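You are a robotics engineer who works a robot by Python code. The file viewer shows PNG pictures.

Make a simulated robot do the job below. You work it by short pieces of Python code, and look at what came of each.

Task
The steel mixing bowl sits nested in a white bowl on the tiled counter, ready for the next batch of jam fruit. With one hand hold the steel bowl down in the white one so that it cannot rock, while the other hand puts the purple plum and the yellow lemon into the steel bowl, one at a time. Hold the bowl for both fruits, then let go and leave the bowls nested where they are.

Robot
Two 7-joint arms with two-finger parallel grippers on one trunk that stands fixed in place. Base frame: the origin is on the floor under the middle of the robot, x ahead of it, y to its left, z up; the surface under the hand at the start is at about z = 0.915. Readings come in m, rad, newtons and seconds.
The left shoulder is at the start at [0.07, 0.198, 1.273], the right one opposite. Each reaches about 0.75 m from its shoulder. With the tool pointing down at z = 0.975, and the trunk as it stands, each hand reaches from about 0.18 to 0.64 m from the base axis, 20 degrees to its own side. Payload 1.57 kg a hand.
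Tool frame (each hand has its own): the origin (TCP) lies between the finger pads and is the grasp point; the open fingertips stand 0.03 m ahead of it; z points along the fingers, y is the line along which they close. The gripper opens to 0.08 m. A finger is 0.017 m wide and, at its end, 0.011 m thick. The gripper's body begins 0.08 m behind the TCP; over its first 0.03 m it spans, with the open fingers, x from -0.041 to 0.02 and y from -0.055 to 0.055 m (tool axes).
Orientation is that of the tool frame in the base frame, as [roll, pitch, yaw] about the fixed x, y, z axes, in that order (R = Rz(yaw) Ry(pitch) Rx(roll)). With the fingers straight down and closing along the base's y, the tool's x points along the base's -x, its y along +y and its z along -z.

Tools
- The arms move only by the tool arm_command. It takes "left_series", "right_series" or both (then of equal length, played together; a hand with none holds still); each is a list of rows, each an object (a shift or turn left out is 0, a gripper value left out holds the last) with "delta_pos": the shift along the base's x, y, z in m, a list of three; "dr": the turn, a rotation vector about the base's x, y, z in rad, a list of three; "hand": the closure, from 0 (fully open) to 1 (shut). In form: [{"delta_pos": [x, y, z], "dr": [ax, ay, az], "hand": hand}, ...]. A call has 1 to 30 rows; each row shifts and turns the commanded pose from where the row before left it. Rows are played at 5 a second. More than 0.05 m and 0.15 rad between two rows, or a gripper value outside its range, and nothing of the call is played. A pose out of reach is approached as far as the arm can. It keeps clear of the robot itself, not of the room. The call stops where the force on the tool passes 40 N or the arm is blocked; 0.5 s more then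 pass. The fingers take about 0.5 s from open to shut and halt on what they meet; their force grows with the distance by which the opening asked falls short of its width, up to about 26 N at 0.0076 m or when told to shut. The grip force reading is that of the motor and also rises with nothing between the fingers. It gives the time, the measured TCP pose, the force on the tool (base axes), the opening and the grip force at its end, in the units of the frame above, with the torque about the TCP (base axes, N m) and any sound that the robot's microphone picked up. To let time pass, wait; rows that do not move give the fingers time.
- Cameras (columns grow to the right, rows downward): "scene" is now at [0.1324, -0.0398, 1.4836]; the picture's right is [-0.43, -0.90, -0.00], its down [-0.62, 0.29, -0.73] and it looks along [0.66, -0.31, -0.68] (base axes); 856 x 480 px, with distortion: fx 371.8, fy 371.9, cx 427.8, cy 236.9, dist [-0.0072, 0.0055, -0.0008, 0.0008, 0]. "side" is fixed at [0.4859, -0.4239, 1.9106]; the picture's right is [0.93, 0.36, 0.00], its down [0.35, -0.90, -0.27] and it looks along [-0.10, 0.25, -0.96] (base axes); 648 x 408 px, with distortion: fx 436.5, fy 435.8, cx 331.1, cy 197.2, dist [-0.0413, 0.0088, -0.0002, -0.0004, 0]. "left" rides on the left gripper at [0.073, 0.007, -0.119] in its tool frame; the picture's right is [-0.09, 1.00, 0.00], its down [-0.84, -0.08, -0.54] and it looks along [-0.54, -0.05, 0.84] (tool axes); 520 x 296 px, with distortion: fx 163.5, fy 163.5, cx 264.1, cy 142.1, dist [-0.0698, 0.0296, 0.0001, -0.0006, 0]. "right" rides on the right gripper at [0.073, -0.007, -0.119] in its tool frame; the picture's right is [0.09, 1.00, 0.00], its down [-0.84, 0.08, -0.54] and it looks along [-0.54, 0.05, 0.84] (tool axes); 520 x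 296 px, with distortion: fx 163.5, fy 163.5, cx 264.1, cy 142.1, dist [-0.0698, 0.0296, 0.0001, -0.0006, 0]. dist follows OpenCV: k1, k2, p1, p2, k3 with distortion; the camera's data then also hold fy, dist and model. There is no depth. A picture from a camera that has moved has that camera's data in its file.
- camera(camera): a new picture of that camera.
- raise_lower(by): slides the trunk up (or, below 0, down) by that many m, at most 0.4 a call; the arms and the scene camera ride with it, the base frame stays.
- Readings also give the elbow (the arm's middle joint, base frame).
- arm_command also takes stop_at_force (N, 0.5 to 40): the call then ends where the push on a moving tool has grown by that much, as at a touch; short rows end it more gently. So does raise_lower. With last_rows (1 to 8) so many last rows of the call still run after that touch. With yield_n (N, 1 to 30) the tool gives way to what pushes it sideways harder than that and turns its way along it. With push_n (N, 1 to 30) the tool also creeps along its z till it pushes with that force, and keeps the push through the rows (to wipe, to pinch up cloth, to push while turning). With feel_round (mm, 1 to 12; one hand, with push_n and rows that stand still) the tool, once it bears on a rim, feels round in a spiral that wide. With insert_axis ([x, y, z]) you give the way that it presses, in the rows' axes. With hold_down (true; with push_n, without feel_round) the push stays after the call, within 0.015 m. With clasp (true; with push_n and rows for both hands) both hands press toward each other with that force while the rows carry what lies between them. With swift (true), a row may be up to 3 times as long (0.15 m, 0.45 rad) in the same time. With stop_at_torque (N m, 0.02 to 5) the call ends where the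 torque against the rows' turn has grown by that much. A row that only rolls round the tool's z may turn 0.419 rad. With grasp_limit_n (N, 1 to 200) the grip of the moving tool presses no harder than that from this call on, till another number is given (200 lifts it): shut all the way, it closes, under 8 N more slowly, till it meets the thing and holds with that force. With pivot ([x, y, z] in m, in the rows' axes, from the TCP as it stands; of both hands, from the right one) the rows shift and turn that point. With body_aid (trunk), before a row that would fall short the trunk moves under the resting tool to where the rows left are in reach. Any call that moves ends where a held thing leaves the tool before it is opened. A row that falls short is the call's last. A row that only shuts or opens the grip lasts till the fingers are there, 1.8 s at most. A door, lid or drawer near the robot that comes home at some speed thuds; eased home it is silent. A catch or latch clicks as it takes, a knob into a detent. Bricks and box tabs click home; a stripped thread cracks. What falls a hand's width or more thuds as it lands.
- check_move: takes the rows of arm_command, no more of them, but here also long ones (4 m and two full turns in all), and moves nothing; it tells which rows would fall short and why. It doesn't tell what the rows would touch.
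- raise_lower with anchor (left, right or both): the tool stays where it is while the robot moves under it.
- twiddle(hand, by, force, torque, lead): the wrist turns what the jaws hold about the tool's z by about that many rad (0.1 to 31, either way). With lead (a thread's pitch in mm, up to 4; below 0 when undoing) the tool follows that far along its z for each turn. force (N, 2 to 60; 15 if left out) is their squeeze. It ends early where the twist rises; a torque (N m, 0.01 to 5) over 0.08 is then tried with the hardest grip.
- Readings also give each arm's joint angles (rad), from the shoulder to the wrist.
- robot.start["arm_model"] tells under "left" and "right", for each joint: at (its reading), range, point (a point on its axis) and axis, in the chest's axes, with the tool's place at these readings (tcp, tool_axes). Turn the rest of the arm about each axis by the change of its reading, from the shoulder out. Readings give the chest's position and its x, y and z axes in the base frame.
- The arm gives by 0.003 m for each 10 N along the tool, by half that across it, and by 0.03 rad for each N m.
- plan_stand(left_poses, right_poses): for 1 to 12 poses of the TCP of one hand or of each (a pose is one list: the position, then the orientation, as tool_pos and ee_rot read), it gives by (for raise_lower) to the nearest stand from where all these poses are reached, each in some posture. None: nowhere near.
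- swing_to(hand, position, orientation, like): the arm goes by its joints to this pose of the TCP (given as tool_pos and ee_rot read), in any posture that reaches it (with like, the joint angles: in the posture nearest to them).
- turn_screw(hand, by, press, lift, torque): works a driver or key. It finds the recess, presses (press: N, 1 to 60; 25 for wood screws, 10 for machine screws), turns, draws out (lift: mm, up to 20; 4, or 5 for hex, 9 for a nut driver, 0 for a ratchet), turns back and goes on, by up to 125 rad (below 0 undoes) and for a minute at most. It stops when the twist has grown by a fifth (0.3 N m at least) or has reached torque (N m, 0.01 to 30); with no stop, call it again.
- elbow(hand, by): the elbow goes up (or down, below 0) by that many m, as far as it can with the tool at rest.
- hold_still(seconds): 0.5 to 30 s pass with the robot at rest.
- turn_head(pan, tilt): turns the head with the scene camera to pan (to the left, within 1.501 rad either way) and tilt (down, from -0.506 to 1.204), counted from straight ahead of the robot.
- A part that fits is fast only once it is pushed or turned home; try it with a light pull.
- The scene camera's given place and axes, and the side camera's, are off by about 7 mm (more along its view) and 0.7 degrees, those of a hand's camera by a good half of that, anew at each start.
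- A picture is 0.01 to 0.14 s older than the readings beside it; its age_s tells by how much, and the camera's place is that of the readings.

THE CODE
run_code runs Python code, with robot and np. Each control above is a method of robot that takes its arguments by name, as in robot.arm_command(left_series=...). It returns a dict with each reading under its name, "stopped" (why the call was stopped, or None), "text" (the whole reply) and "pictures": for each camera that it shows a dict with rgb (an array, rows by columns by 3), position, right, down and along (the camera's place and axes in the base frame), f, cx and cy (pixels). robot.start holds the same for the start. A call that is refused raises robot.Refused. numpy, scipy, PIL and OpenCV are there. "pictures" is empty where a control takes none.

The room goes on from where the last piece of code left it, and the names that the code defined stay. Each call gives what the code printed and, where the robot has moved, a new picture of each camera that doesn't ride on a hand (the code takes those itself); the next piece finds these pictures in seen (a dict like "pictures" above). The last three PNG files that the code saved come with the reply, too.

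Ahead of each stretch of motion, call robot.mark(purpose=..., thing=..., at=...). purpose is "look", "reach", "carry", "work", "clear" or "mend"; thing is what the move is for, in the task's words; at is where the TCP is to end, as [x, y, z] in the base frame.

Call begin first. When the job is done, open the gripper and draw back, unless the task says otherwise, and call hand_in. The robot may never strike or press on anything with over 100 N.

Request:
begin()

```text
The code runs in /workdir/runs/start0.
time_s: 0.0
left_tool_pos: [0.3911, -0.005, 1.3035]
left_ee_rot: [-3.141, -0.001, -3.141]
left_force: [0.5, 0.2, -0.8]
left_wrist_torque: [0.03, 0.03, 0.0]
left_finger_gap: 0.0802
left_grasp_force: 0.1
left_joint angles: [2.454, 0.274, -1.737, 1.56, 2.414, -1.681, 1.262]
left_elbow: [0.2323, 0.2409, 1.4636]
right_tool_pos: [0.209, -0.259, 1.3044]
right_ee_rot: [3.141, 0.002, 3.14]
right_force: [-0.8, -0.1, -0.4]
right_wrist_torque: [-0.01, 0.0, -0.01]
right_finger_gap: 0.0803
right_grasp_force: 0.0
right_joint angles: [0.768, 2.075, 0.0, 2.122, -0.764, 1.991, -2.615]
right_elbow: [0.0064, -0.4153, 1.3806]
trunk travel left (down, up): [-0.847, 0.093]
chest position: [0.0028, -0.0015, 1.2733]
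chest axes: [[1.0, -0.0002, -0.0015], [0.0002, 1.0, 0.001], [0.0015, -0.001, 1.0]]
head pan, tilt: [-0.445, 0.752]
at 0 s; pictures: scene, side
```

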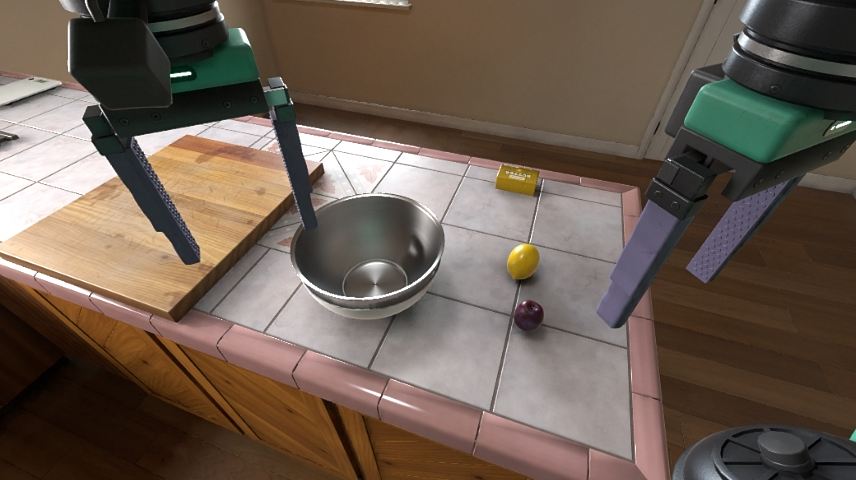

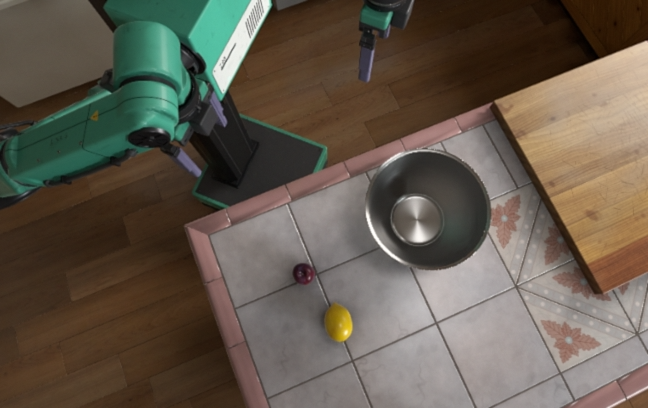

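```python
from PIL import Image
import cv2
s=robot.start
print(s.keys())
for k,v in s['pictures'].items():
    print(k,{a:(b if a!='rgb' else b.shape) for a,b in v.items()})
print(s['arm_model'])
def crop(p,box,sc,name):
    im=Image.fromarray(p['rgb']).crop(box); im=im.resize((im.width*sc,im.height*sc),Image.BICUBIC); im.save(name)
P=s['pictures']
crop(P['scene'],(270,170,570,350),4,'a.png')
crop(P['side'],(270,130,510,360),4,'b.png')
```

```text
dict_keys(['stopped', 'text', 'time_s', 'left_tool_pos', 'left_ee_rot', 'left_force', 'left_wrist_torque', 'left_finger_gap', 'left_grasp_force', 'left_joint angles', 'left_elbow', 'right_tool_pos', 'right_ee_rot', 'right_force', 'right_wrist_torque', 'right_finger_gap', 'right_grasp_force', 'right_joint angles', 'right_elbow', 'trunk travel left (down, up)', 'chest position', 'chest axes', 'head pan, tilt', 'pictures', 'arm_model'])
scene {'position': array([ 0.1324, -0.0398,  1.4836]), 'right': array([-4.303e-01, -9.027e-01, -3.000e-04]), 'down': array([-0.618 ,  0.2948, -0.7288]), 'along': array([ 0.658 , -0.3134, -0.6847]), 'f': 371.8, 'cx': 427.8, 'cy': 236.9, 'fy': 371.9, 'dist': array([-0.0072,  0.0055, -0.0008,  0.0008,  0.    ]), 'model': 'radial', 'age_s': 0.023, 'rgb': (480, 856, 3)}
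right {'position': array([ 0.1333, -0.2667,  1.4229]), 'right': array([-9.160e-02,  9.958e-01, -1.000e-04]), 'down': array([0.8366, 0.0769, 0.5423]), 'along': array([ 0.5401,  0.0496, -0.8402]), 'f': 163.5, 'cx': 264.1, 'cy': 142.1, 'fy': 163.5, 'dist': array([-0.0698,  0.0296,  0.0001, -0.0006,  0.    ]), 'model': 'radial', 'age_s': 0.042, 'rgb': (296, 520, 3)}
left {'position': array([3.1780e-01, 6.0000e-04, 1.4218e+00]), 'right': array([ 9.280e-02,  9.957e-01, -4.000e-04]), 'down': array([ 0.8381, -0.0779,  0.5399]), 'along': array([ 0.5376, -0.0505, -0.8417]), 'f': 163.5, 'cx': 264.1, 'cy': 142.1, 'fy': 163.5, 'dist': array([-0.0698,  0.0296,  0.0001, -0.0006,  0.    ]), 'model': 'radial', 'age_s': 0.042, 'rgb': (296, 520, 3)}
side {'position': array([ 0.4859, -0.4239,  1.9106]), 'right': array([0.9313, 0.3644, 0.    ]), 'down': array([ 0.3506, -0.896 , -0.2724]), 'along': array([-0.0993,  0.2537, -0.9622]), 'f': 436.5, 'cx': 331.1, 'cy': 197.2, 'fy': 435.8, 'dist': array([-0.0413,  0.0088, -0.0002, -0.0004,  0.    ]), 'model': 'radial', 'age_s': 0.024, 'rgb': (408, 648, 3)}
{'left': {'at': [2.45463, 0.27454, -1.73625, 1.5612, 2.41466, -1.67988, 1.26117], 'range': [[-1.15192, 2.96706], [-0.40143, 2.56563], [-2.56563, 2.56563], [0.03491, 2.51327], [-2.86234, 2.86234], [-2.00713, 2.00713], [-3.00197, 3.00197]], 'point': [[0.0681, 0.1349, 0.0003], [0.0681, 0.1997, 0.0002], [0.1138, 0.2201, 0.056], [0.2286, 0.2412, 0.1892], [0.2731, 0.1627, 0.2199], [0.3864, -0.0034, 0.2415], [0.3866, -0.0035, 0.1865]], 'axis': [[0.0, -1.0, 0.001], [-0.7741, 0.0007, 0.6331], [-0.6094, -0.2718, -0.7448], [0.7352, 0.1579, -0.6592], [-0.3026, 0.9466, -0.1108], [-0.9524, -0.3047, -0.0018], [-0.0023, 0.0013, 1.0]], 'slides': [False, False, False, False, False, False, False], 'tcp': [0.3869, -0.0037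, 0.0315], 'tool_axes': [[-1.0, 0.0, -0.0023], [0.0, 1.0, -0.0013], [0.0023, -0.0013, -1.0]]}, 'right': {'at': [0.76794, 2.07572, 0.0007, 2.12162, -0.76393, 1.99107, -2.6152], 'range': [[-1.15192, 2.96706], [-0.40143, 2.56563], [-2.56563, 2.56563], [0.03491, 2.51327], [-2.86234, 2.86234], [-2.00713, 2.00713], [-3.00197, 3.00197]], 'point': [[0.0681, -0.1322, 0.0005], [0.0681, -0.197, 0.0006], [0.0429, -0.2626, 0.0267], [0.0039, -0.4156, 0.107], [0.0783, -0.3944, 0.1629], [0.2023, -0.2558, 0.2423], [0.2025, -0.2559, 0.1873]], 'axis': [[0.0, -1.0, 0.001], [-0.7183, -0.0007, -0.6958], [-0.3366, -0.8748, 0.3484], [-0.6095, 0.4844, 0.6276], [0.7878, 0.4588, 0.4109], [-0.5016, 0.8651, -0.0042], [0.0049, -0.0021, -1.0]], 'slides': [False, False, False, False, False, False, False], 'tcp': [0.2033, -0.2562, 0.0323], 'tool_axes': [[-1.0, 0.0009, -0.0049], [0.0009, 1.0, -0.0021], [0.0049, -0.0021, -1.0]]}}
at 0 s; pictures: a.png, b.png
```

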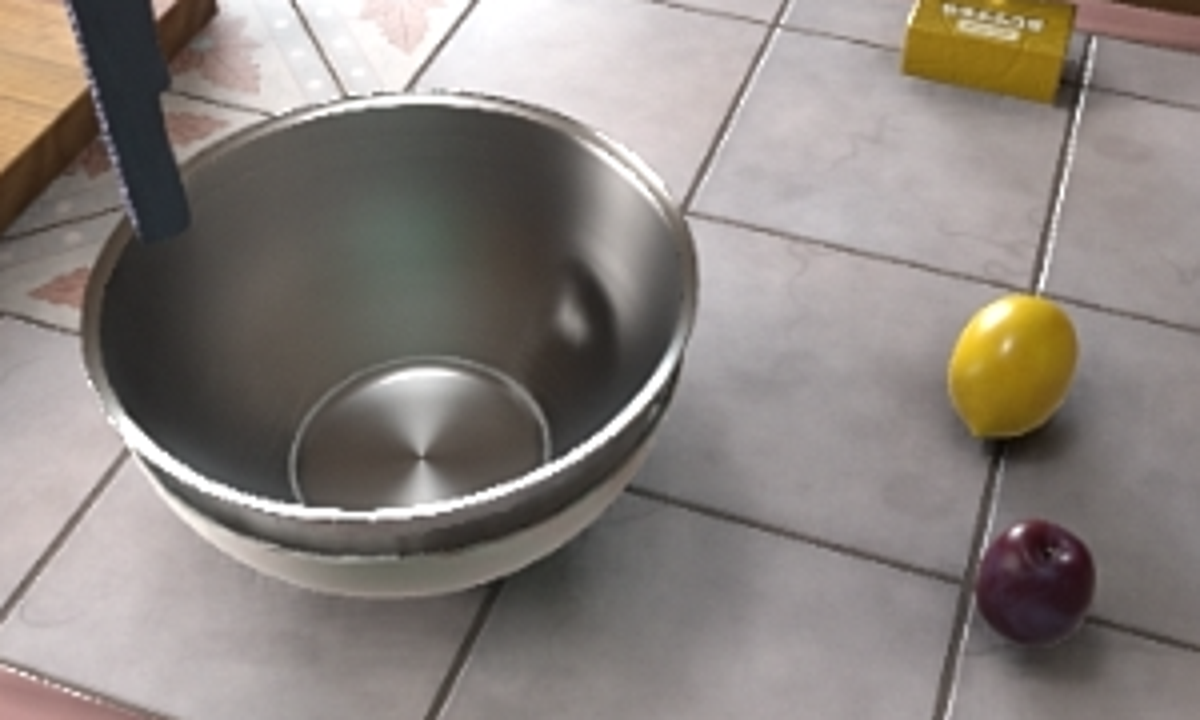

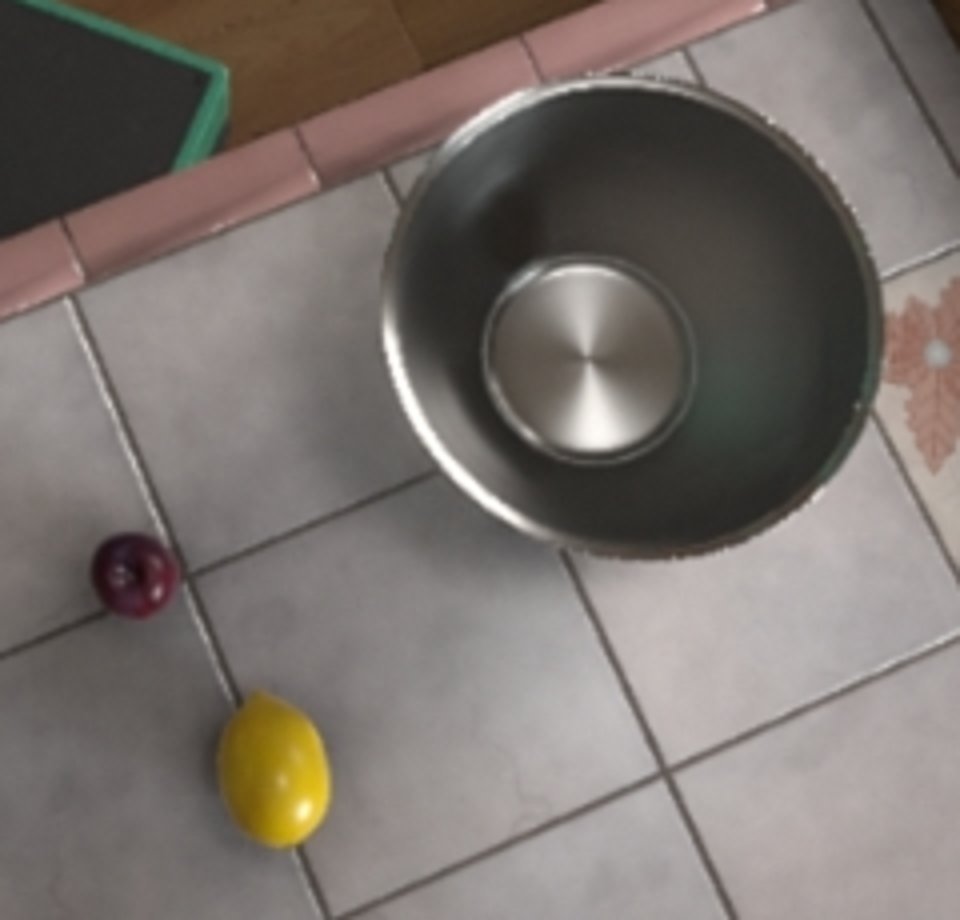

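```python
from scipy.optimize import least_squares
from scipy.spatial.transform import Rotation as Rot
def K(p): return np.array([[p['f'],0,p['cx']],[0,p['fy'],p['cy']],[0,0,1.]])
def Rm(p): return np.array([p['right'],p['down'],p['along']])
def ray(p,u,v):
    x=cv2.undistortPoints(np.array([[[u,v]]],float),K(p),np.array(p['dist']))[0,0]
    d=Rm(p).T@np.array([x[0],x[1],1]); return np.array(p['position']),d/np.linalg.norm(d)
def proj(p,X):
    X=np.atleast_2d(X).astype(float); c=(X-p['position'])@Rm(p).T
    return cv2.projectPoints(c,np.zeros(3),np.zeros(3),K(p),np.array(p['dist']))[0][:,0]
def onz(p,u,v,z):
    o,d=ray(p,u,v); return o+d*(z-o[2])/d[2]
def tri(*obs):
    A=np.zeros((3,3));b=np.zeros(3);rs=[]
    for p,u,v in obs:
        o,d=ray(p,u,v);M=np.eye(3)-np.outer(d,d);A+=M;b+=M@o;rs.append((o,M))
    X=np.linalg.solve(A,b); return X.round(4),[round(float(np.linalg.norm(M@(X-o))),4) for o,M in rs]
sc=lambda x,y:(P['scene'],270+(x+.5)/4-.5,170+(y+.5)/4-.5)
sd=lambda x,y:(P['side'],270+(x+.5)/4-.5,130+(y+.5)/4-.5)
print('plum',tri(sc(1036,581),sd(135,575)))
print('lemon',tri(sc(1014,365),sd(274,771)))
print('bottom',tri(sc(422,459),sd(589,360)))
print('tile X',tri(sc(966,584),sd(187,577)))
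print('tile X2',tri(sc(686,212),sd(665,771)))
print('lemon tip',tri(sc(976,435),sd(259,692)))
rs=[(82,340),(100,262),(250,128),(430,91),(560,113),(660,180),(697,270),(680,355),(600,445),(500,495),(370,520),(250,505),(150,455),(100,400)]
rd=[(383,320),(400,220),(450,135),(530,88),(620,73),(720,92),(810,152),(865,235),(884,330),(865,430),(810,505),(740,545),(660,559),(560,545),(470,495),(410,415)]
for nm,f,pts in (('scene',sc,rs),('side',sd,rd)):
  for z in (1.0,1.02,1.03,1.04,1.05,1.06):
    Q=np.array([onz(*f(*q),z) for q in pts])
    r=least_squares(lambda a:np.hypot(Q[:,0]-a[0],Q[:,1]-a[1])-a[2],[.5,-.1,.12]); print(nm,z,r.x.round(4),r.fun.std().round(4))
for h in ('left','right'):
    crop(P[h],(0,0,520,296),2,h+'.png')
```

```text
plum (array([ 0.3935, -0.3542,  0.9526]), [0.0003, 0.0003])
lemon (array([ 0.5016, -0.4225,  0.9512]), [0.0003, 0.0003])
bottom (array([ 0.588 , -0.1443,  0.9307]), [0.0008, 0.0008])
tile X (array([ 0.4189, -0.3421,  0.9246]), [0.0004, 0.0004])
tile X2 (array([ 0.7015, -0.3451,  0.9224]), [0.0003, 0.0003])
lemon tip (array([ 0.4793, -0.3867,  0.9404]), [0.0004, 0.0004])
scene 1.0 [ 0.6427 -0.1587  0.1439] 0.0006
scene 1.02 [ 0.6216 -0.1538  0.1379] 0.0006
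scene 1.03 [ 0.6111 -0.1513  0.1349] 0.0006
scene 1.04 [ 0.6005 -0.1489  0.132 ] 0.0006
scene 1.05 [ 0.59   -0.1464  0.129 ] 0.0006
scene 1.06 [ 0.5794 -0.1439  0.126 ] 0.0005
side 1.0 [ 0.5949 -0.1267  0.1365] 0.0009
side 1.02 [ 0.5925 -0.1333  0.1335] 0.0008
side 1.03 [ 0.5913 -0.1365  0.132 ] 0.0008
side 1.04 [ 0.5901 -0.1398  0.1305] 0.0008
side 1.05 [ 0.5889 -0.1431  0.129 ] 0.0008
side 1.06 [ 0.5877 -0.1463  0.1275] 0.0008
at 0 s; pictures: left.png, right.png
```

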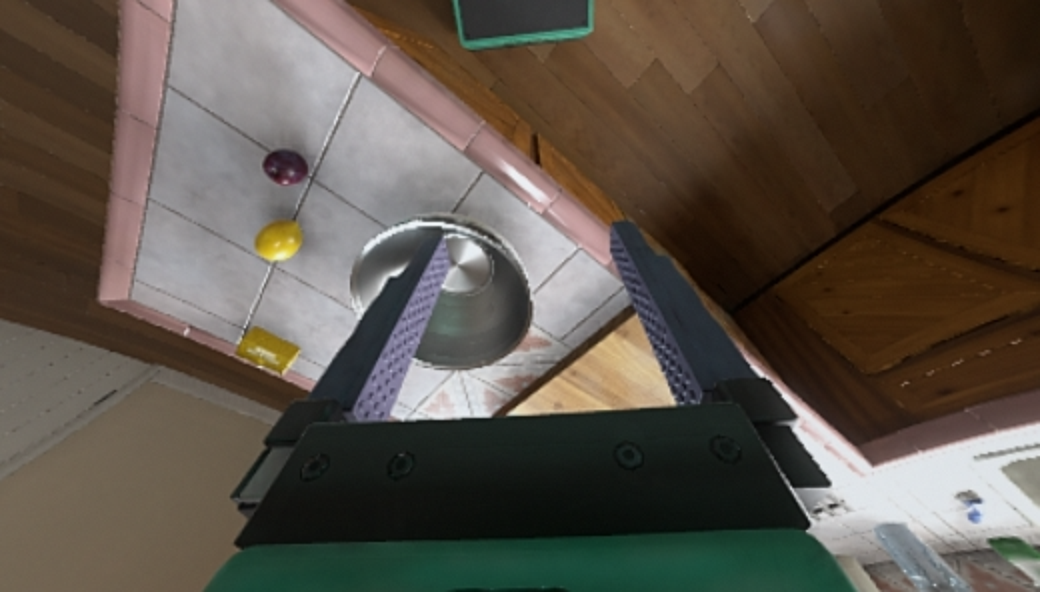

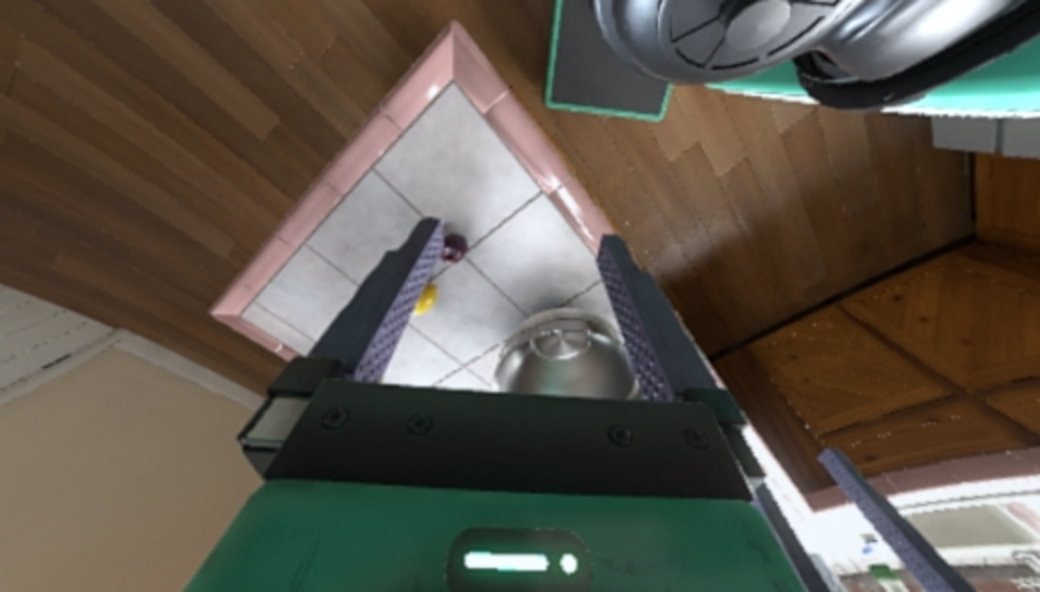

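```python
crop(P['left'],(40,0,340,220),4,'a.png')
crop(P['right'],(100,0,340,210),5,'b.png')
crop(P['scene'],(170,120,690,480),2,'c.png')
crop(P['side'],(170,80,648,408),2,'d.png')
```

```text
at 0 s; pictures: b.png, c.png, d.png
```

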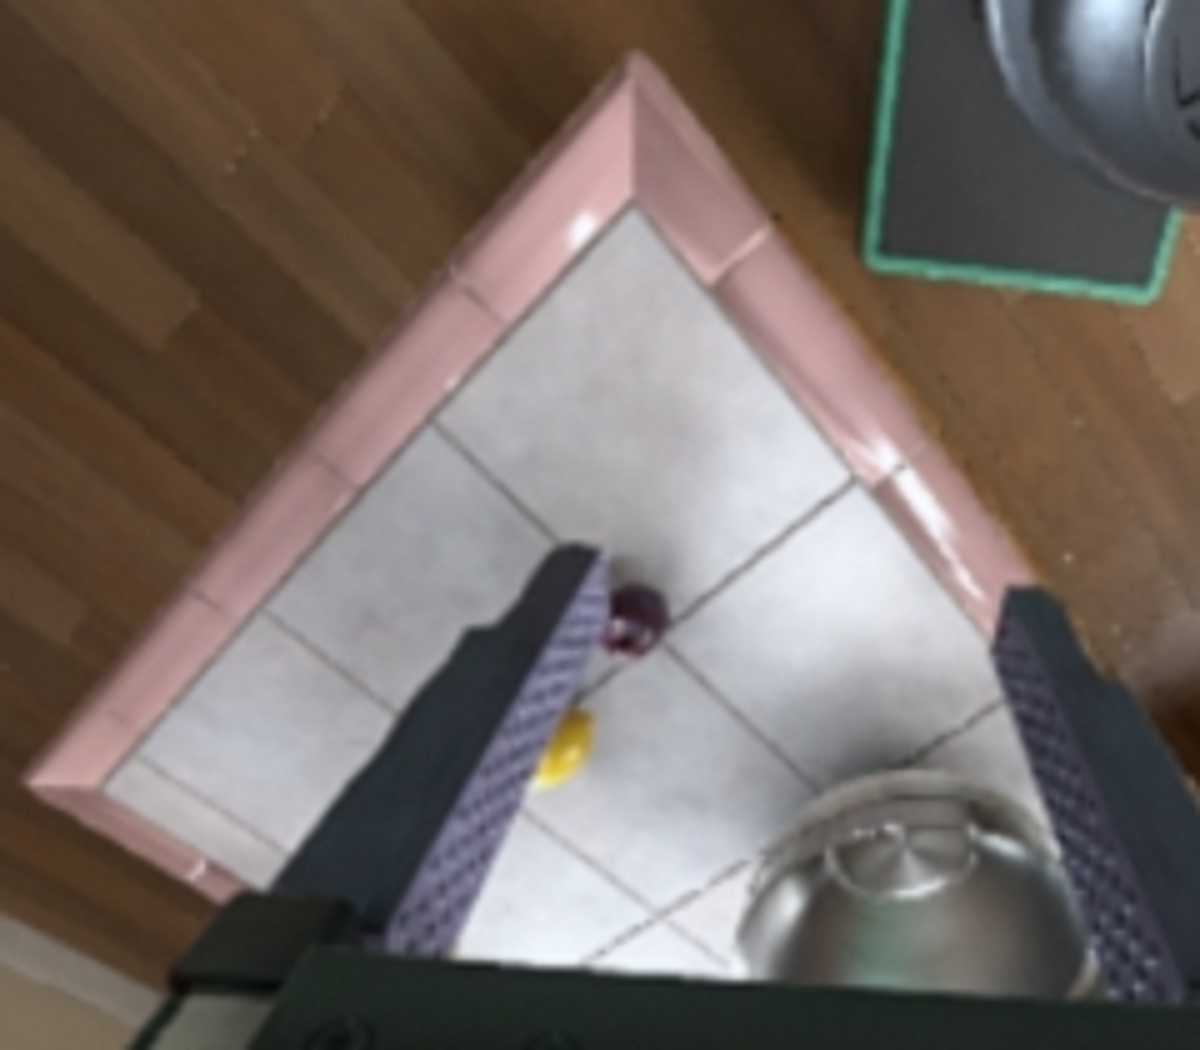

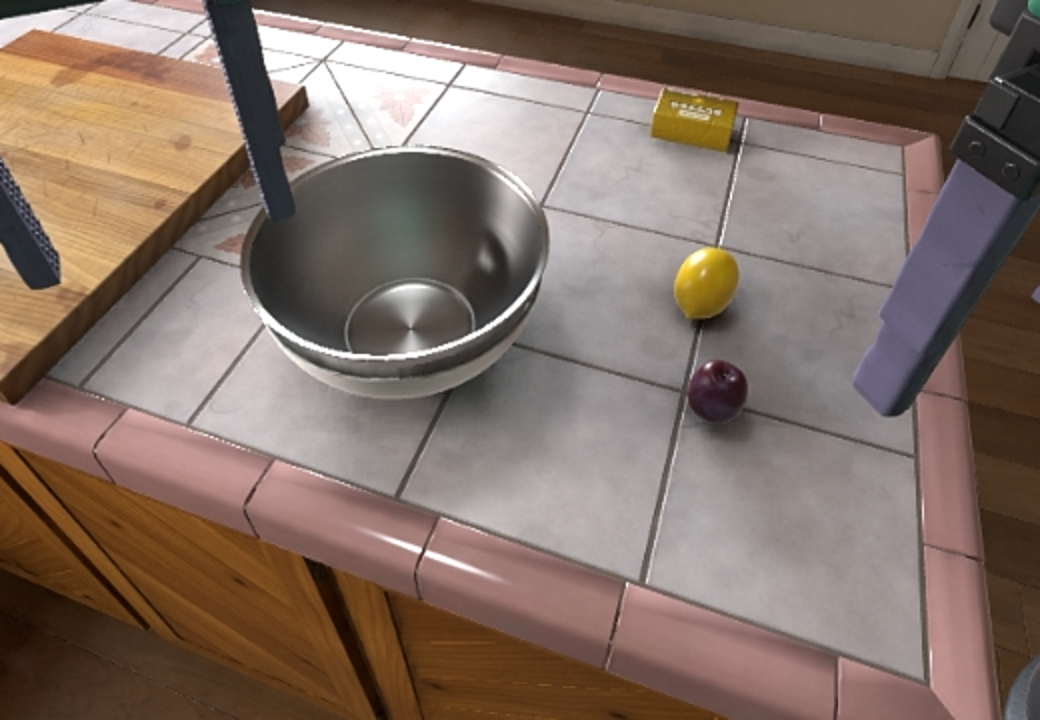

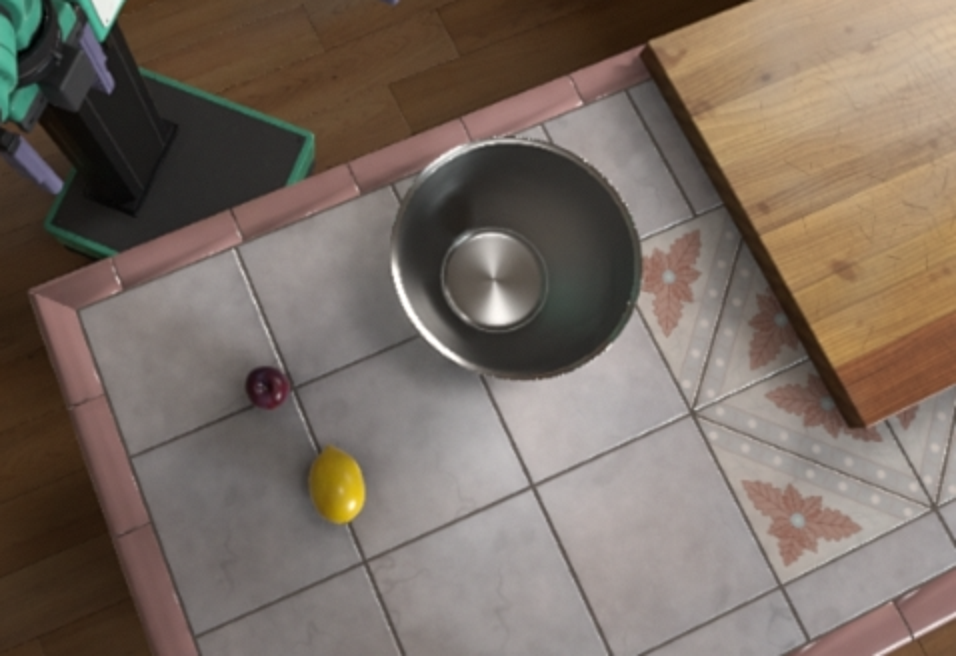

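View /workdir/runs/start0/a.png

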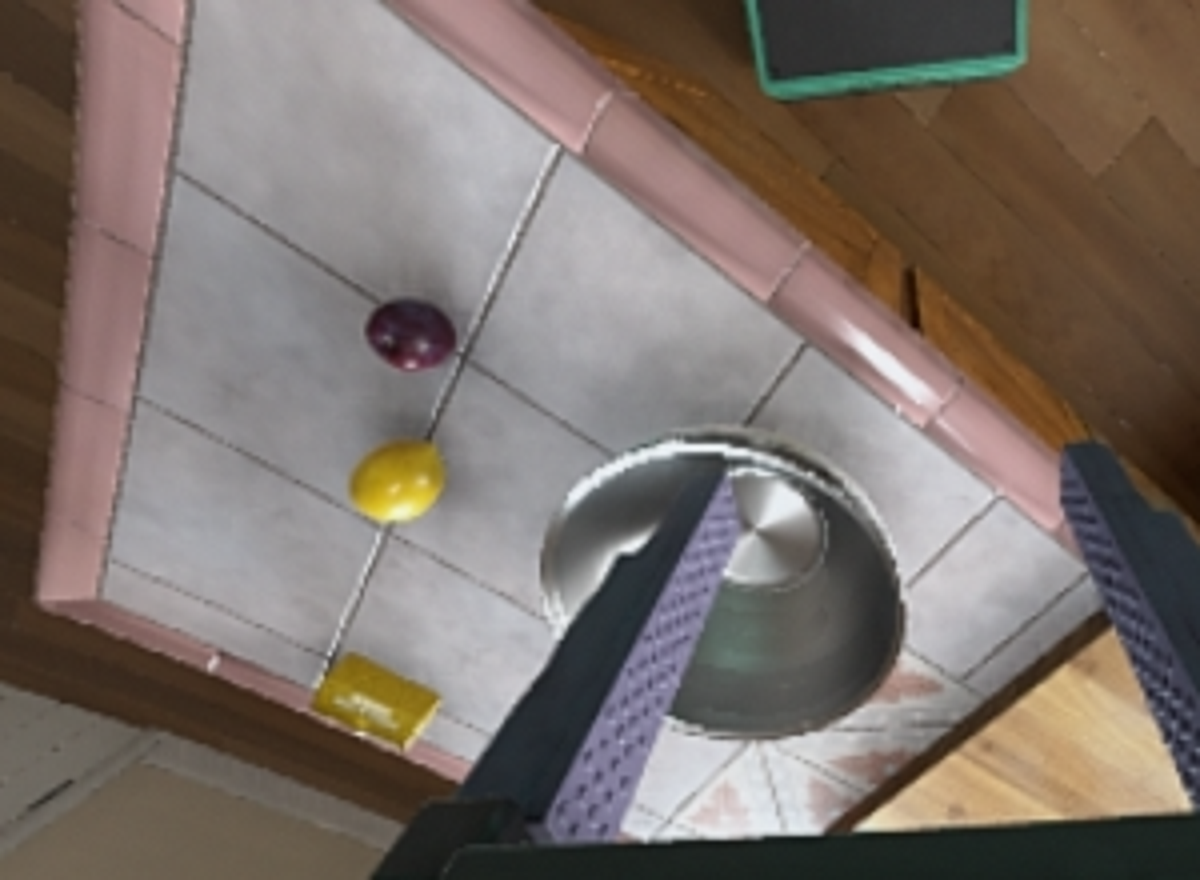

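```python
def cv(cam,x,y):
    x0,y0,k={'left':(40,0,4),'right':(100,0,5),'scene':(170,120,2),'side':(170,80,2)}[cam]
    return np.array([x0+(x+.5)/k-.5,y0+(y+.5)/k-.5])
F={'00':dict(side=(79,311),right=(636,203)),
'10':dict(scene=(646,583),side=(236,248),right=(857,480),left=(560,146)),
'20':dict(scene=(398,497),side=(393,185),left=(806,343)),
'30':dict(scene=(188,425),side=(543,124),left=(1000,496)),
'01':dict(scene=(916,457),side=(131,456),right=(433,420),left=(175,172)),
'11':dict(scene=(683,391),side=(293,388),right=(663,638),left=(463,359)),
'02':dict(side=(194,637),right=(264,609),left=(134,397)),
'12':dict(scene=(720,247),side=(364,561),left=(386,530)),
'22':dict(scene=(543,206),side=(533,485),right=(659,914)),
'bot':dict(scene=(411,329.5),side=(494.3,280),right=(901,852),left=(757,527)),
'plum':dict(scene=(718,390.5),side=(267.3,387.3),left=(411,334)),
'lemon':dict(scene=(706.8,282.5),side=(337,485.3),left=(397,481))}
cams=['scene','side','left','right']; names=list(F)
def adj(p,a):
    q=dict(p); R=Rot.from_rotvec(a[3:]).as_matrix(); q['position']=p['position']+a[:3]
    for k in('right','down','along'): q[k]=R@p[k]
    return q
X0=np.array([tri(*[(P[c],*cv(c,*xy)) for c,xy in F[n].items()])[0] for n in names])
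def res(v):
    r=[];C={c:adj(P[c],v[6*i:6*i+6]) for i,c in enumerate(cams)};X=v[24:-1].reshape(-1,3)
    for i,c in enumerate(cams):
        k=1 if i<2 else .55
        r+=list(v[6*i:6*i+3]/(.0045*k))+list(v[6*i+3:6*i+6]/(.007*k))
    for n,x in zip(names,X):
        for c,xy in F[n].items(): r+=list((proj(C[c],x)[0]-cv(c,*xy))/.5)
        if n[0].isdigit(): r.append((x[2]-v[-1])/.0007)
    return np.array(r)
r=least_squares(res,np.r_[np.zeros(24),X0.ravel(),.92]); v=r.x
cov=np.linalg.inv(r.jac.T@r.jac); sg=np.sqrt(np.diag(cov))
print(r.cost,v[:24].reshape(4,6).round(4),v[-1],sg[-1])
for i,n in enumerate(names): print(n,X0[i],v[24+3*i:27+3*i].round(4),sg[24+3*i:27+3*i].round(4))
ADJ={c:v[6*i:6*i+6] for i,c in enumerate(cams)}
C={c:adj(P[c],ADJ[c]) for c in cams}
def rimres(a):
    o=[]
    for c,f,pts in(('scene',sc,rs),('side',sd,rd)):
        Q=np.array([onz(C[c],*f(*q)[1:],a[2]) for q in pts]); o+=list(np.hypot(Q[:,0]-a[0],Q[:,1]-a[1])-a[3])
    return o
rr=least_squares(rimres,[.59,-.14,1.05,.13]); print('rim',rr.x.round(4),np.std(rr.fun))
```

```text
23.42825753096886 [[-0.0041 -0.0014 -0.0014  0.0013  0.0042 -0.0077]
 [-0.0005 -0.0047  0.0005 -0.0058  0.0028  0.0083]
 [ 0.0012 -0.0014 -0.0012  0.001  -0.0003 -0.0044]
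 [ 0.0002  0.0032  0.0015  0.001  -0.0027  0.0062]] 0.9109319439729163 0.0050361620104558275
00 [ 0.1497 -0.3575  0.9216] [ 0.1473 -0.3632  0.9109] [0.0024 0.0027 0.0051]
10 [ 0.2897 -0.2226  0.9168] [ 0.2871 -0.2258  0.911 ] [0.0021 0.0021 0.005 ]
20 [ 0.4348 -0.0776  0.922 ] [ 0.4328 -0.0823  0.9109] [0.0026 0.0022 0.0051]
30 [0.581  0.067  0.9138] [0.5772 0.0619 0.9108] [0.0036 0.0028 0.0051]
01 [ 0.2766 -0.4824  0.9217] [ 0.2747 -0.4901  0.9109] [0.0022 0.0034 0.005 ]
11 [ 0.4156 -0.347   0.9179] [ 0.4149 -0.3513  0.9112] [0.0025 0.0026 0.005 ]
02 [ 0.4146 -0.6282  0.9166] [ 0.4163 -0.635   0.911 ] [0.0028 0.0043 0.0051]
12 [ 0.5556 -0.4856  0.9227] [ 0.555  -0.4966  0.9109] [0.0033 0.0035 0.0051]
22 [ 0.7037 -0.3523  0.9094] [ 0.6998 -0.3537  0.9108] [0.0042 0.0028 0.0051]
bot [ 0.5883 -0.1491  0.9211] [ 0.5842 -0.1509  0.9215] [0.0035 0.0022 0.0052]
plum [ 0.391  -0.3542  0.9527] [ 0.3888 -0.3638  0.9394] [0.0024 0.0027 0.0049]
lemon [ 0.4995 -0.4227  0.9514] [ 0.4985 -0.4329  0.9391] [0.0029 0.0031 0.005 ]
rim [ 0.584  -0.1511  1.0456  0.1291] 0.0007056204552658606
at 0 s; pictures: none, as the robot has not moved
```

```python
r=least_squares(lambda v:np.r_[res(v),(v[-1]-.915)/.002],v); v=r.x
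ADJ={c:v[6*i:6*i+6] for i,c in enumerate(cams)}
C={c:adj(P[c],ADJ[c]) for c in cams}
for i,n in enumerate(names[-3:],len(names)-3): print(n,v[24+3*i:27+3*i].round(4))
GRID={n:v[24+3*i:27+3*i] for i,n in enumerate(names)}
rr=least_squares(rimres,[.59,-.14,1.05,.13]); print('rim',rr.x.round(4),np.std(rr.fun))
crop(P['scene'],(280,230,455,330),7,'a.png')
crop(P['left'],(165,95,275,195),9,'b.png')
crop(P['right'],(235,140,330,205),10,'c.png')
```

```text
bot [ 0.5825 -0.1509  0.9249]
plum [ 0.3881 -0.3629  0.9426]
lemon [ 0.4973 -0.4316  0.9423]
rim [ 0.5825 -0.1511  1.0483  0.1286] 0.0007054011660944888
at 0 s; pictures: a.png, b.png, c.png
```

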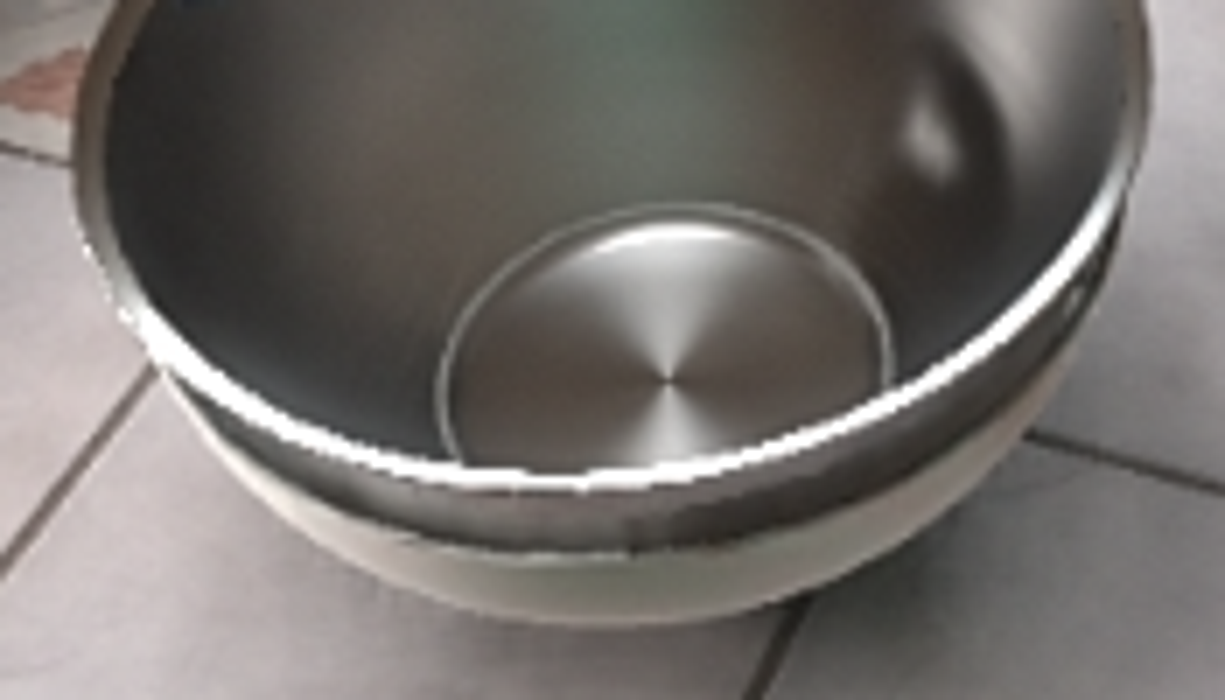

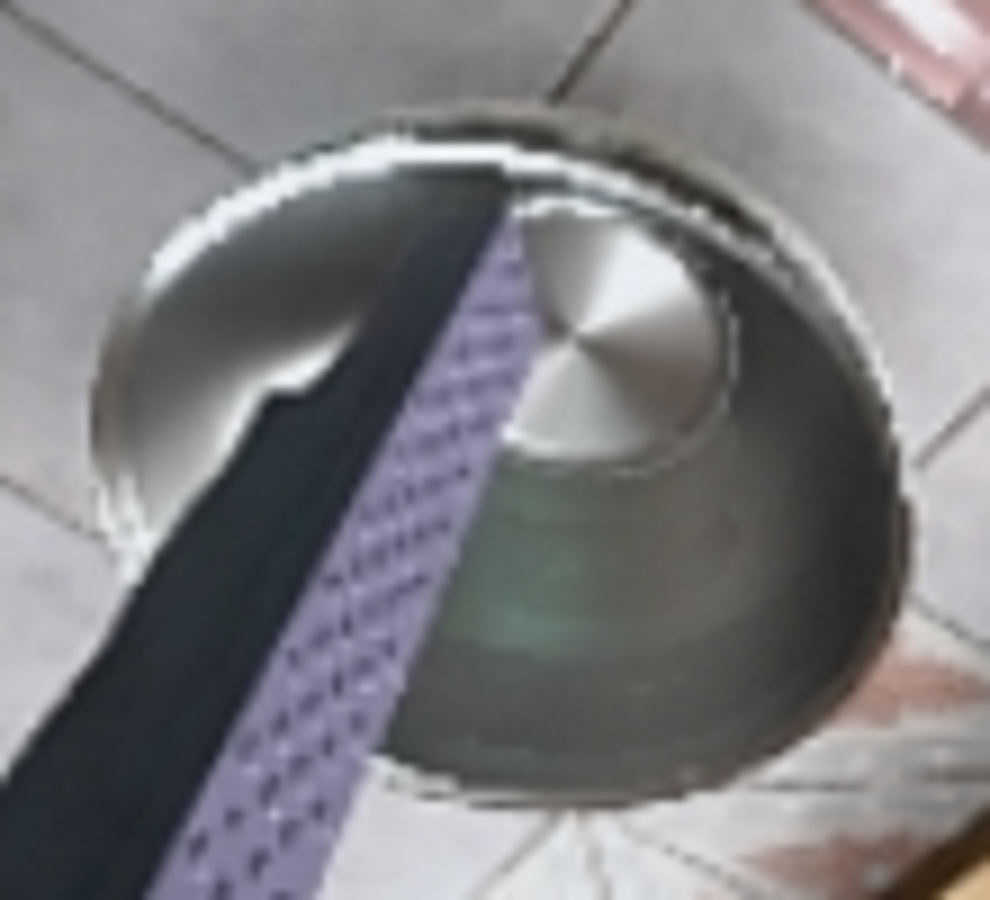

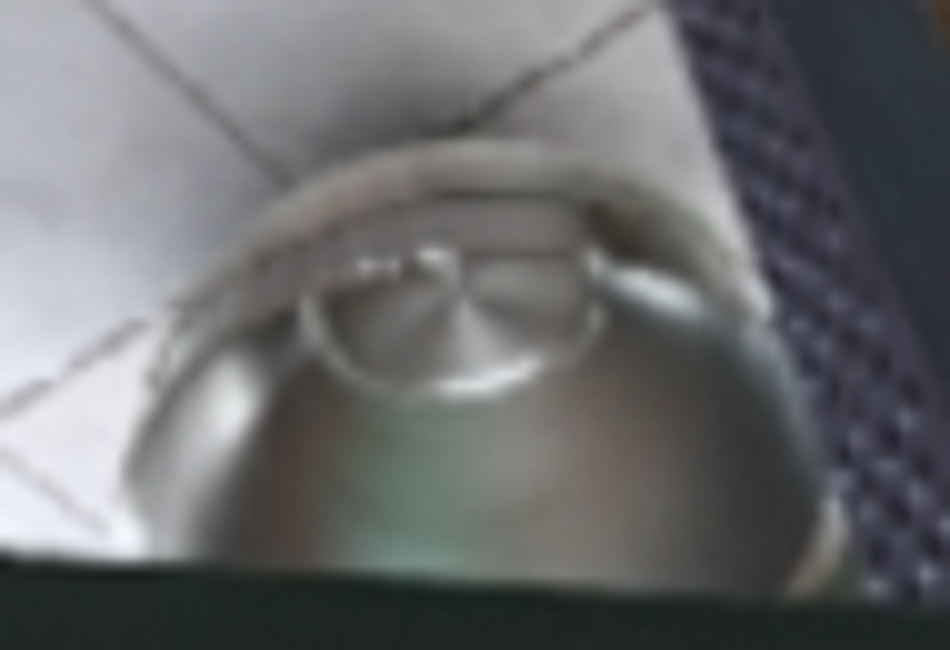

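```python
BC=rr.x[:2].copy(); ZR=rr.x[2]; RR=rr.x[3]
w=[(165,372),(200,415),(250,460),(330,510),(420,540),(520,555),(620,558),(720,548),(820,522),(920,473),(1000,415),(1060,350)]
w=[(280+(x+.5)/7-.5,230+(y+.5)/7-.5) for x,y in w]
def f(a):
    Q=np.array([onz(C['scene'],*q,a[0]) for q in w]); return np.hypot(*(Q[:,:2]-BC).T)-a[1]
a=least_squares(f,[1.0,.12]); print('white rim',a.x,np.std(a.fun))
# inner edge of lip, floor ring
for x,y in [(105,150),(72,150),(1125,100),(1153,100)]:
    print(np.hypot(*(onz(C['scene'],280+(x+.5)/7-.5,230+(y+.5)/7-.5,ZR)[:2]-BC)))
for x,y in [(440,400),(890,360),(680,205),(680,225)]:
    print('ring',np.hypot(*(onz(C['scene'],280+(x+.5)/7-.5,230+(y+.5)/7-.5,.927)[:2]-BC)))
# fruit outlines in side view
im=P['side']['rgb'].astype(float)
big=cv2.resize(im[250:360,280:370],None,fx=6,fy=6,interpolation=cv2.INTER_CUBIC)
for nm,m in (('lemon',(big[...,0]-big[...,2])>60),('plum',(big[...,1]<62))):
    cs,_=cv2.findContours(m.astype(np.uint8),cv2.RETR_EXTERNAL,cv2.CHAIN_APPROX_NONE); c=max(cs,key=cv2.contourArea)[:,0]
    Q=np.array([onz(C['side'],280+(x+.5)/6-.5,250+(y+.5)/6-.5,.9425) for x,y in c])
    print(nm,cv2.fitEllipse((Q[:,:2]*1000).astype(np.float32)))
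def ori(zdir,ydir):
    z=np.array(zdir,float);z/=np.linalg.norm(z);y=np.array(ydir,float);y-=z*(y@z);y/=np.linalg.norm(y)
    return Rot.from_matrix(np.c_[np.cross(y,z),y,z])
st=robot.start
def pose(h,s): return np.array(s[h+'_tool_pos']),Rot.from_euler('xyz',s[h+'_ee_rot'])
def row(p0,R0,p1,R1): return dict(delta_pos=(np.array(p1)-p0).tolist(),dr=(R1*R0.inv()).as_rotvec().tolist())
pL,RL=pose('left',st); pR,RRr=pose('right',st)
for az in (90,105,120,135):
  for lean in (10,20):
    u=np.array([np.cos(np.radians(az)),np.sin(np.radians(az)),0]); l=np.radians(lean)
    z=-u*np.sin(l)-np.array([0,0,1])*np.cos(l); R1=ori(z,u); p1=np.r_[BC,ZR]+u*.125-z*.008
    print(az,lean,p1.round(3),robot.check_move(left_series=[row(pL,RL,p1-z*.07,R1),row(p1-z*.07,R1,p1,R1)])['text'])
```

```text
white rim [1.01556446 0.1232719 ] 0.0006024180224951094
0.12181540794502697
0.12930853163824724
0.12179709328682872
0.12842072314613956
ring 0.0629308264144048
ring 0.05988642003590586
ring 0.06561722323697375
ring 0.057636971840311566
lemon ((498.592041015625, -431.7393798828125), (56.3348388671875, 78.49579620361328), 33.87268829345703)
plum ((385.4413757324219, -372.7613220214844), (55.84561538696289, 85.39384460449219), 121.93205261230469)
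90 10 [ 0.583 -0.025  1.056] every row is in reach
90 20 [ 0.583 -0.023  1.056] every row is in reach
105 10 [ 0.55  -0.029  1.056] every row is in reach
105 20 [ 0.549 -0.028  1.056] every row is in reach
120 10 [ 0.519 -0.042  1.056] every row is in reach
120 20 [ 0.519 -0.041  1.056] every row is in reach
135 10 [ 0.493 -0.062  1.056] every row is in reach
135 20 [ 0.492 -0.061  1.056] every row is in reach
at 0 s; pictures: scene, side
```

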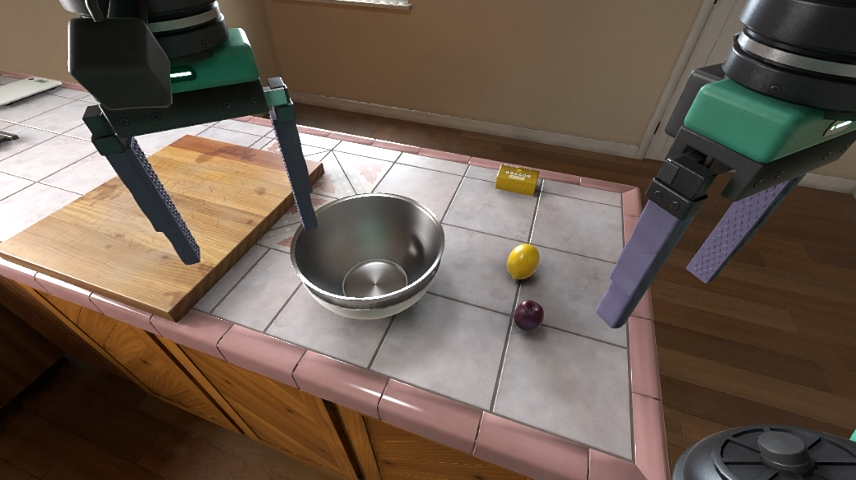

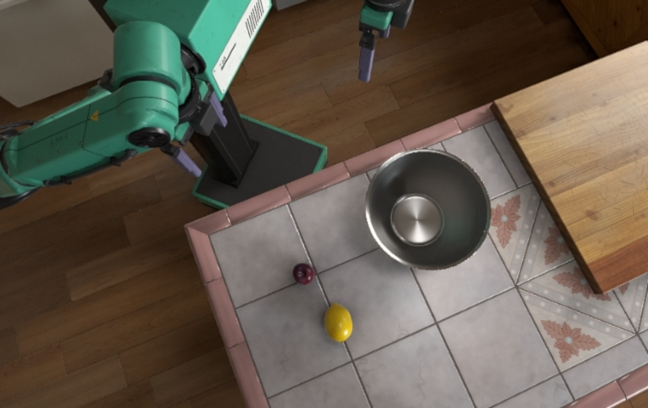

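```python
from scipy.interpolate import CubicSpline, PchipInterpolator
from scipy.spatial.transform import Slerp
UP=np.array([0,0,1.])
def azv(a): return np.array([np.cos(np.radians(a)),np.sin(np.radians(a)),0])
def chaikin(W,n=4):
    W=np.array(W,float)
    for _ in range(n):
        if len(W)<3: break
        Q=[W[0]]
        for i in range(len(W)-1):
            if i>0: Q.append(.75*W[i]+.25*W[i+1])
            if i<len(W)-2: Q.append(.25*W[i]+.75*W[i+1])
        Q.append(W[-1]); W=np.array(Q)
    return W
def path(p0,R0,wps,R1=None,step=.04,h0=None,h1=None,rot=(0,1),nmin=3):
    W=chaikin([p0]+list(wps)); L=np.r_[0,np.cumsum(np.linalg.norm(np.diff(W,axis=0),axis=1))]
    R1=R0 if R1 is None else R1; rv=(R1*R0.inv()).as_rotvec()
    for n in range(nmin,31):
        t=(np.arange(n)+.5)/n; sp=np.minimum(1,np.minimum(t,1-t)/.28); s=np.r_[0,np.cumsum(sp)]/sp.sum()
        Q=np.c_[[np.interp(s*L[-1],L,W[:,k]) for k in range(3)]].T
        a=np.clip((s-rot[0])/(rot[1]-rot[0]),0,1)
        if np.linalg.norm(np.diff(Q,axis=0),axis=1).max()<=step and np.diff(a).max()*np.linalg.norm(rv)<=.14: break
    rows=[]
    for i in range(n):
        r_=dict(delta_pos=(Q[i+1]-Q[i]).tolist(),dr=(rv*(a[i+1]-a[i])).tolist())
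        if h1 is not None: r_['hand']=float(h0+(h1-h0)*s[i+1])
        rows.append(r_)
    return rows,Q
def show(r,hs=('left','right')):
    print('t',r['time_s'],'stopped',r['stopped'])
    for h in hs: print(h,*[(k,r[h+'_'+k]) for k in('tool_pos','ee_rot','force','wrist_torque','finger_gap','grasp_force')])
AZ=110; uL=azv(AZ); l=np.radians(15)
zL=-uL*np.sin(l)-UP*np.cos(l); RLg=ori(zL,uL); pLg=np.r_[BC,ZR]+uL*.1253-zL*.010
l=np.radians(8); Rpl=ori([np.sin(l),0,-np.cos(l)],[0,1,0])
Rle=ori(-UP,azv(33.5)); Rle2=ori(-UP,azv(90))
plum=GRID['plum'].copy(); lem=GRID['lemon'].copy()
seq=[(plum+[-.01,0,.09],Rpl),(plum+[0,0,.014],Rpl),(plum+[0,0,.17],Rpl),(np.r_[BC+[.03,0],1.12],Rpl),(np.r_[BC+[.03,0],.962],Rpl),(np.r_[BC+[.01,0],1.12],Rpl),
(lem+[0,0,.16],Rle),(lem+[0,0,.012],Rle),(lem+[0,0,.17],Rle),(np.r_[BC+[-.035,0],1.12],Rle2),(np.r_[BC+[-.035,0],.962],Rle2)]
rows=[];a=(pR,RRr)
for b in seq: rows.append(row(*a,*b)); a=b
print(robot.check_move(right_series=rows)['text'])
rowsL,Q=path(pL,RL,[pLg-zL*.14,pLg-zL*.05],RLg,h0=0,h1=.5,step=.045)
print(len(rowsL),Q.round(3),robot.check_move(left_series=rowsL)['text'])
```

```text
every row is in reach
8 [[ 3.910e-01 -5.000e-03  1.304e+00]
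 [ 3.990e-01 -5.000e-03  1.297e+00]
 [ 4.220e-01 -3.000e-03  1.278e+00]
 [ 4.560e-01 -1.000e-03  1.250e+00]
 [ 4.890e-01 -0.000e+00  1.220e+00]
 [ 5.170e-01 -2.000e-03  1.186e+00]
 [ 5.300e-01 -9.000e-03  1.145e+00]
 [ 5.330e-01 -1.600e-02  1.116e+00]
 [ 5.340e-01 -1.900e-02  1.106e+00]] every row is in reach
at 0 s; pictures: scene, side
```

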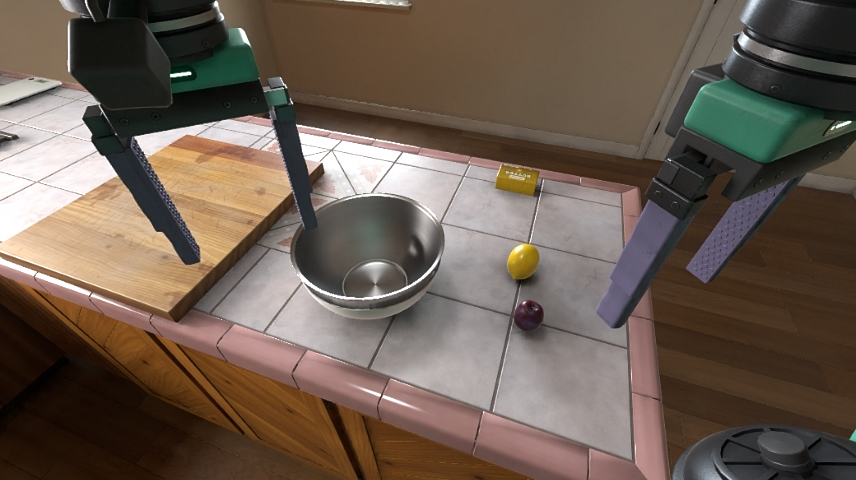

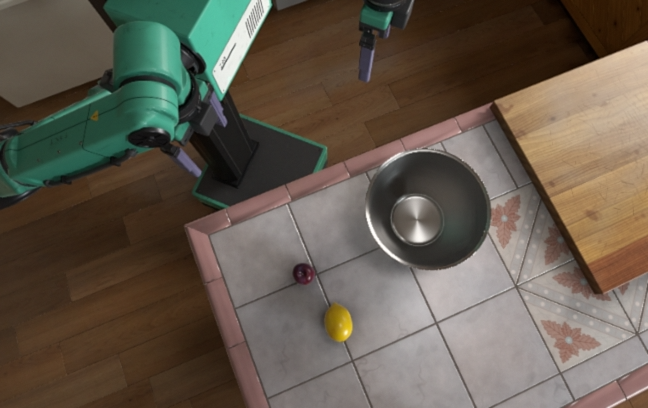

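```python
robot.mark(purpose="reach",thing="steel mixing bowl",at=pLg.round(4).tolist())
rowsL,Q=path(pL,RL,[pLg-zL*.14,pLg-zL*.05],RLg,h0=0,h1=.5,step=.04)
r=robot.arm_command(left_series=rowsL); show(r); print(r['text']); print(r['pictures'].keys())
pl=robot.camera(camera='left')['pictures']['left']
def overlay(p,pts,name,k=2,box=None):
    im=cv2.resize(p['rgb'],None,fx=k,fy=k,interpolation=cv2.INTER_CUBIC)
    for q in proj(p,pts):
        if np.abs(q).max()<3000: cv2.circle(im,(int(round((q[0]+.5)*k-.5)),int(round((q[1]+.5)*k-.5))),2,(255,0,0),-1)
    im=Image.fromarray(im)
    if box: im=im.crop([b*k for b in box])
    im.save(name)
circ=lambda c,z,R,n=60:np.array([np.r_[c[:2],z]+R*azv(a) for a in np.arange(n)*360/n])
overlay(pl,circ(BC,ZR,RR),'a.png',3)
```

```text
t 2.8 stopped None
left ('tool_pos', [0.5341, -0.0196, 1.1082]) ('ee_rot', [-2.885, -0.001, -2.795]) ('force', [0.2, -0.4, 0.1]) ('wrist_torque', [0.0, -0.03, 0.01]) ('finger_gap', 0.041) ('grasp_force', 0.1)
right ('tool_pos', [0.2074, -0.2579, 1.3039]) ('ee_rot', [3.139, 0.001, 3.14]) ('force', [-0.2, -0.1, 0.0]) ('wrist_torque', [0.0, 0.03, -0.02]) ('finger_gap', 0.0803) ('grasp_force', 0.1)
time_s: 2.8
left_tool_pos: [0.5341, -0.0196, 1.1082]
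left_ee_rot: [-2.885, -0.001, -2.795]
left_force: [0.2, -0.4, 0.1]
left_wrist_torque: [0.0, -0.03, 0.01]
left_finger_gap: 0.041
left_grasp_force: 0.1
left_joint angles: [2.019, 0.23, -2.019, 1.428, 2.119, -1.077, 1.363]
left_elbow: [0.2967, 0.2326, 1.3673]
right_tool_pos: [0.2074, -0.2579, 1.3039]
right_ee_rot: [3.139, 0.001, 3.14]
right_force: [-0.2, -0.1, 0.0]
right_wrist_torque: [0.0, 0.03, -0.02]
right_finger_gap: 0.0803
right_grasp_force: 0.1
right_joint angles: [0.768, 2.077, 0.003, 2.121, -0.761, 1.991, -2.615]
right_elbow: [0.0064, -0.4153, 1.3806]
left joints allow a turn about the tool's z of: [4.363, -1.92]
trunk travel left (down, up): [-0.847, 0.093]
chest position: [0.003, -0.0006, 1.2735]
chest axes: [[1.0, 0.0, -0.002], [0.0, 1.0, 0.001], [0.002, -0.001, 1.0]]
head pan, tilt: [-0.445, 0.752]
dict_keys([])
at 3 s; pictures: scene, side, a.png
```

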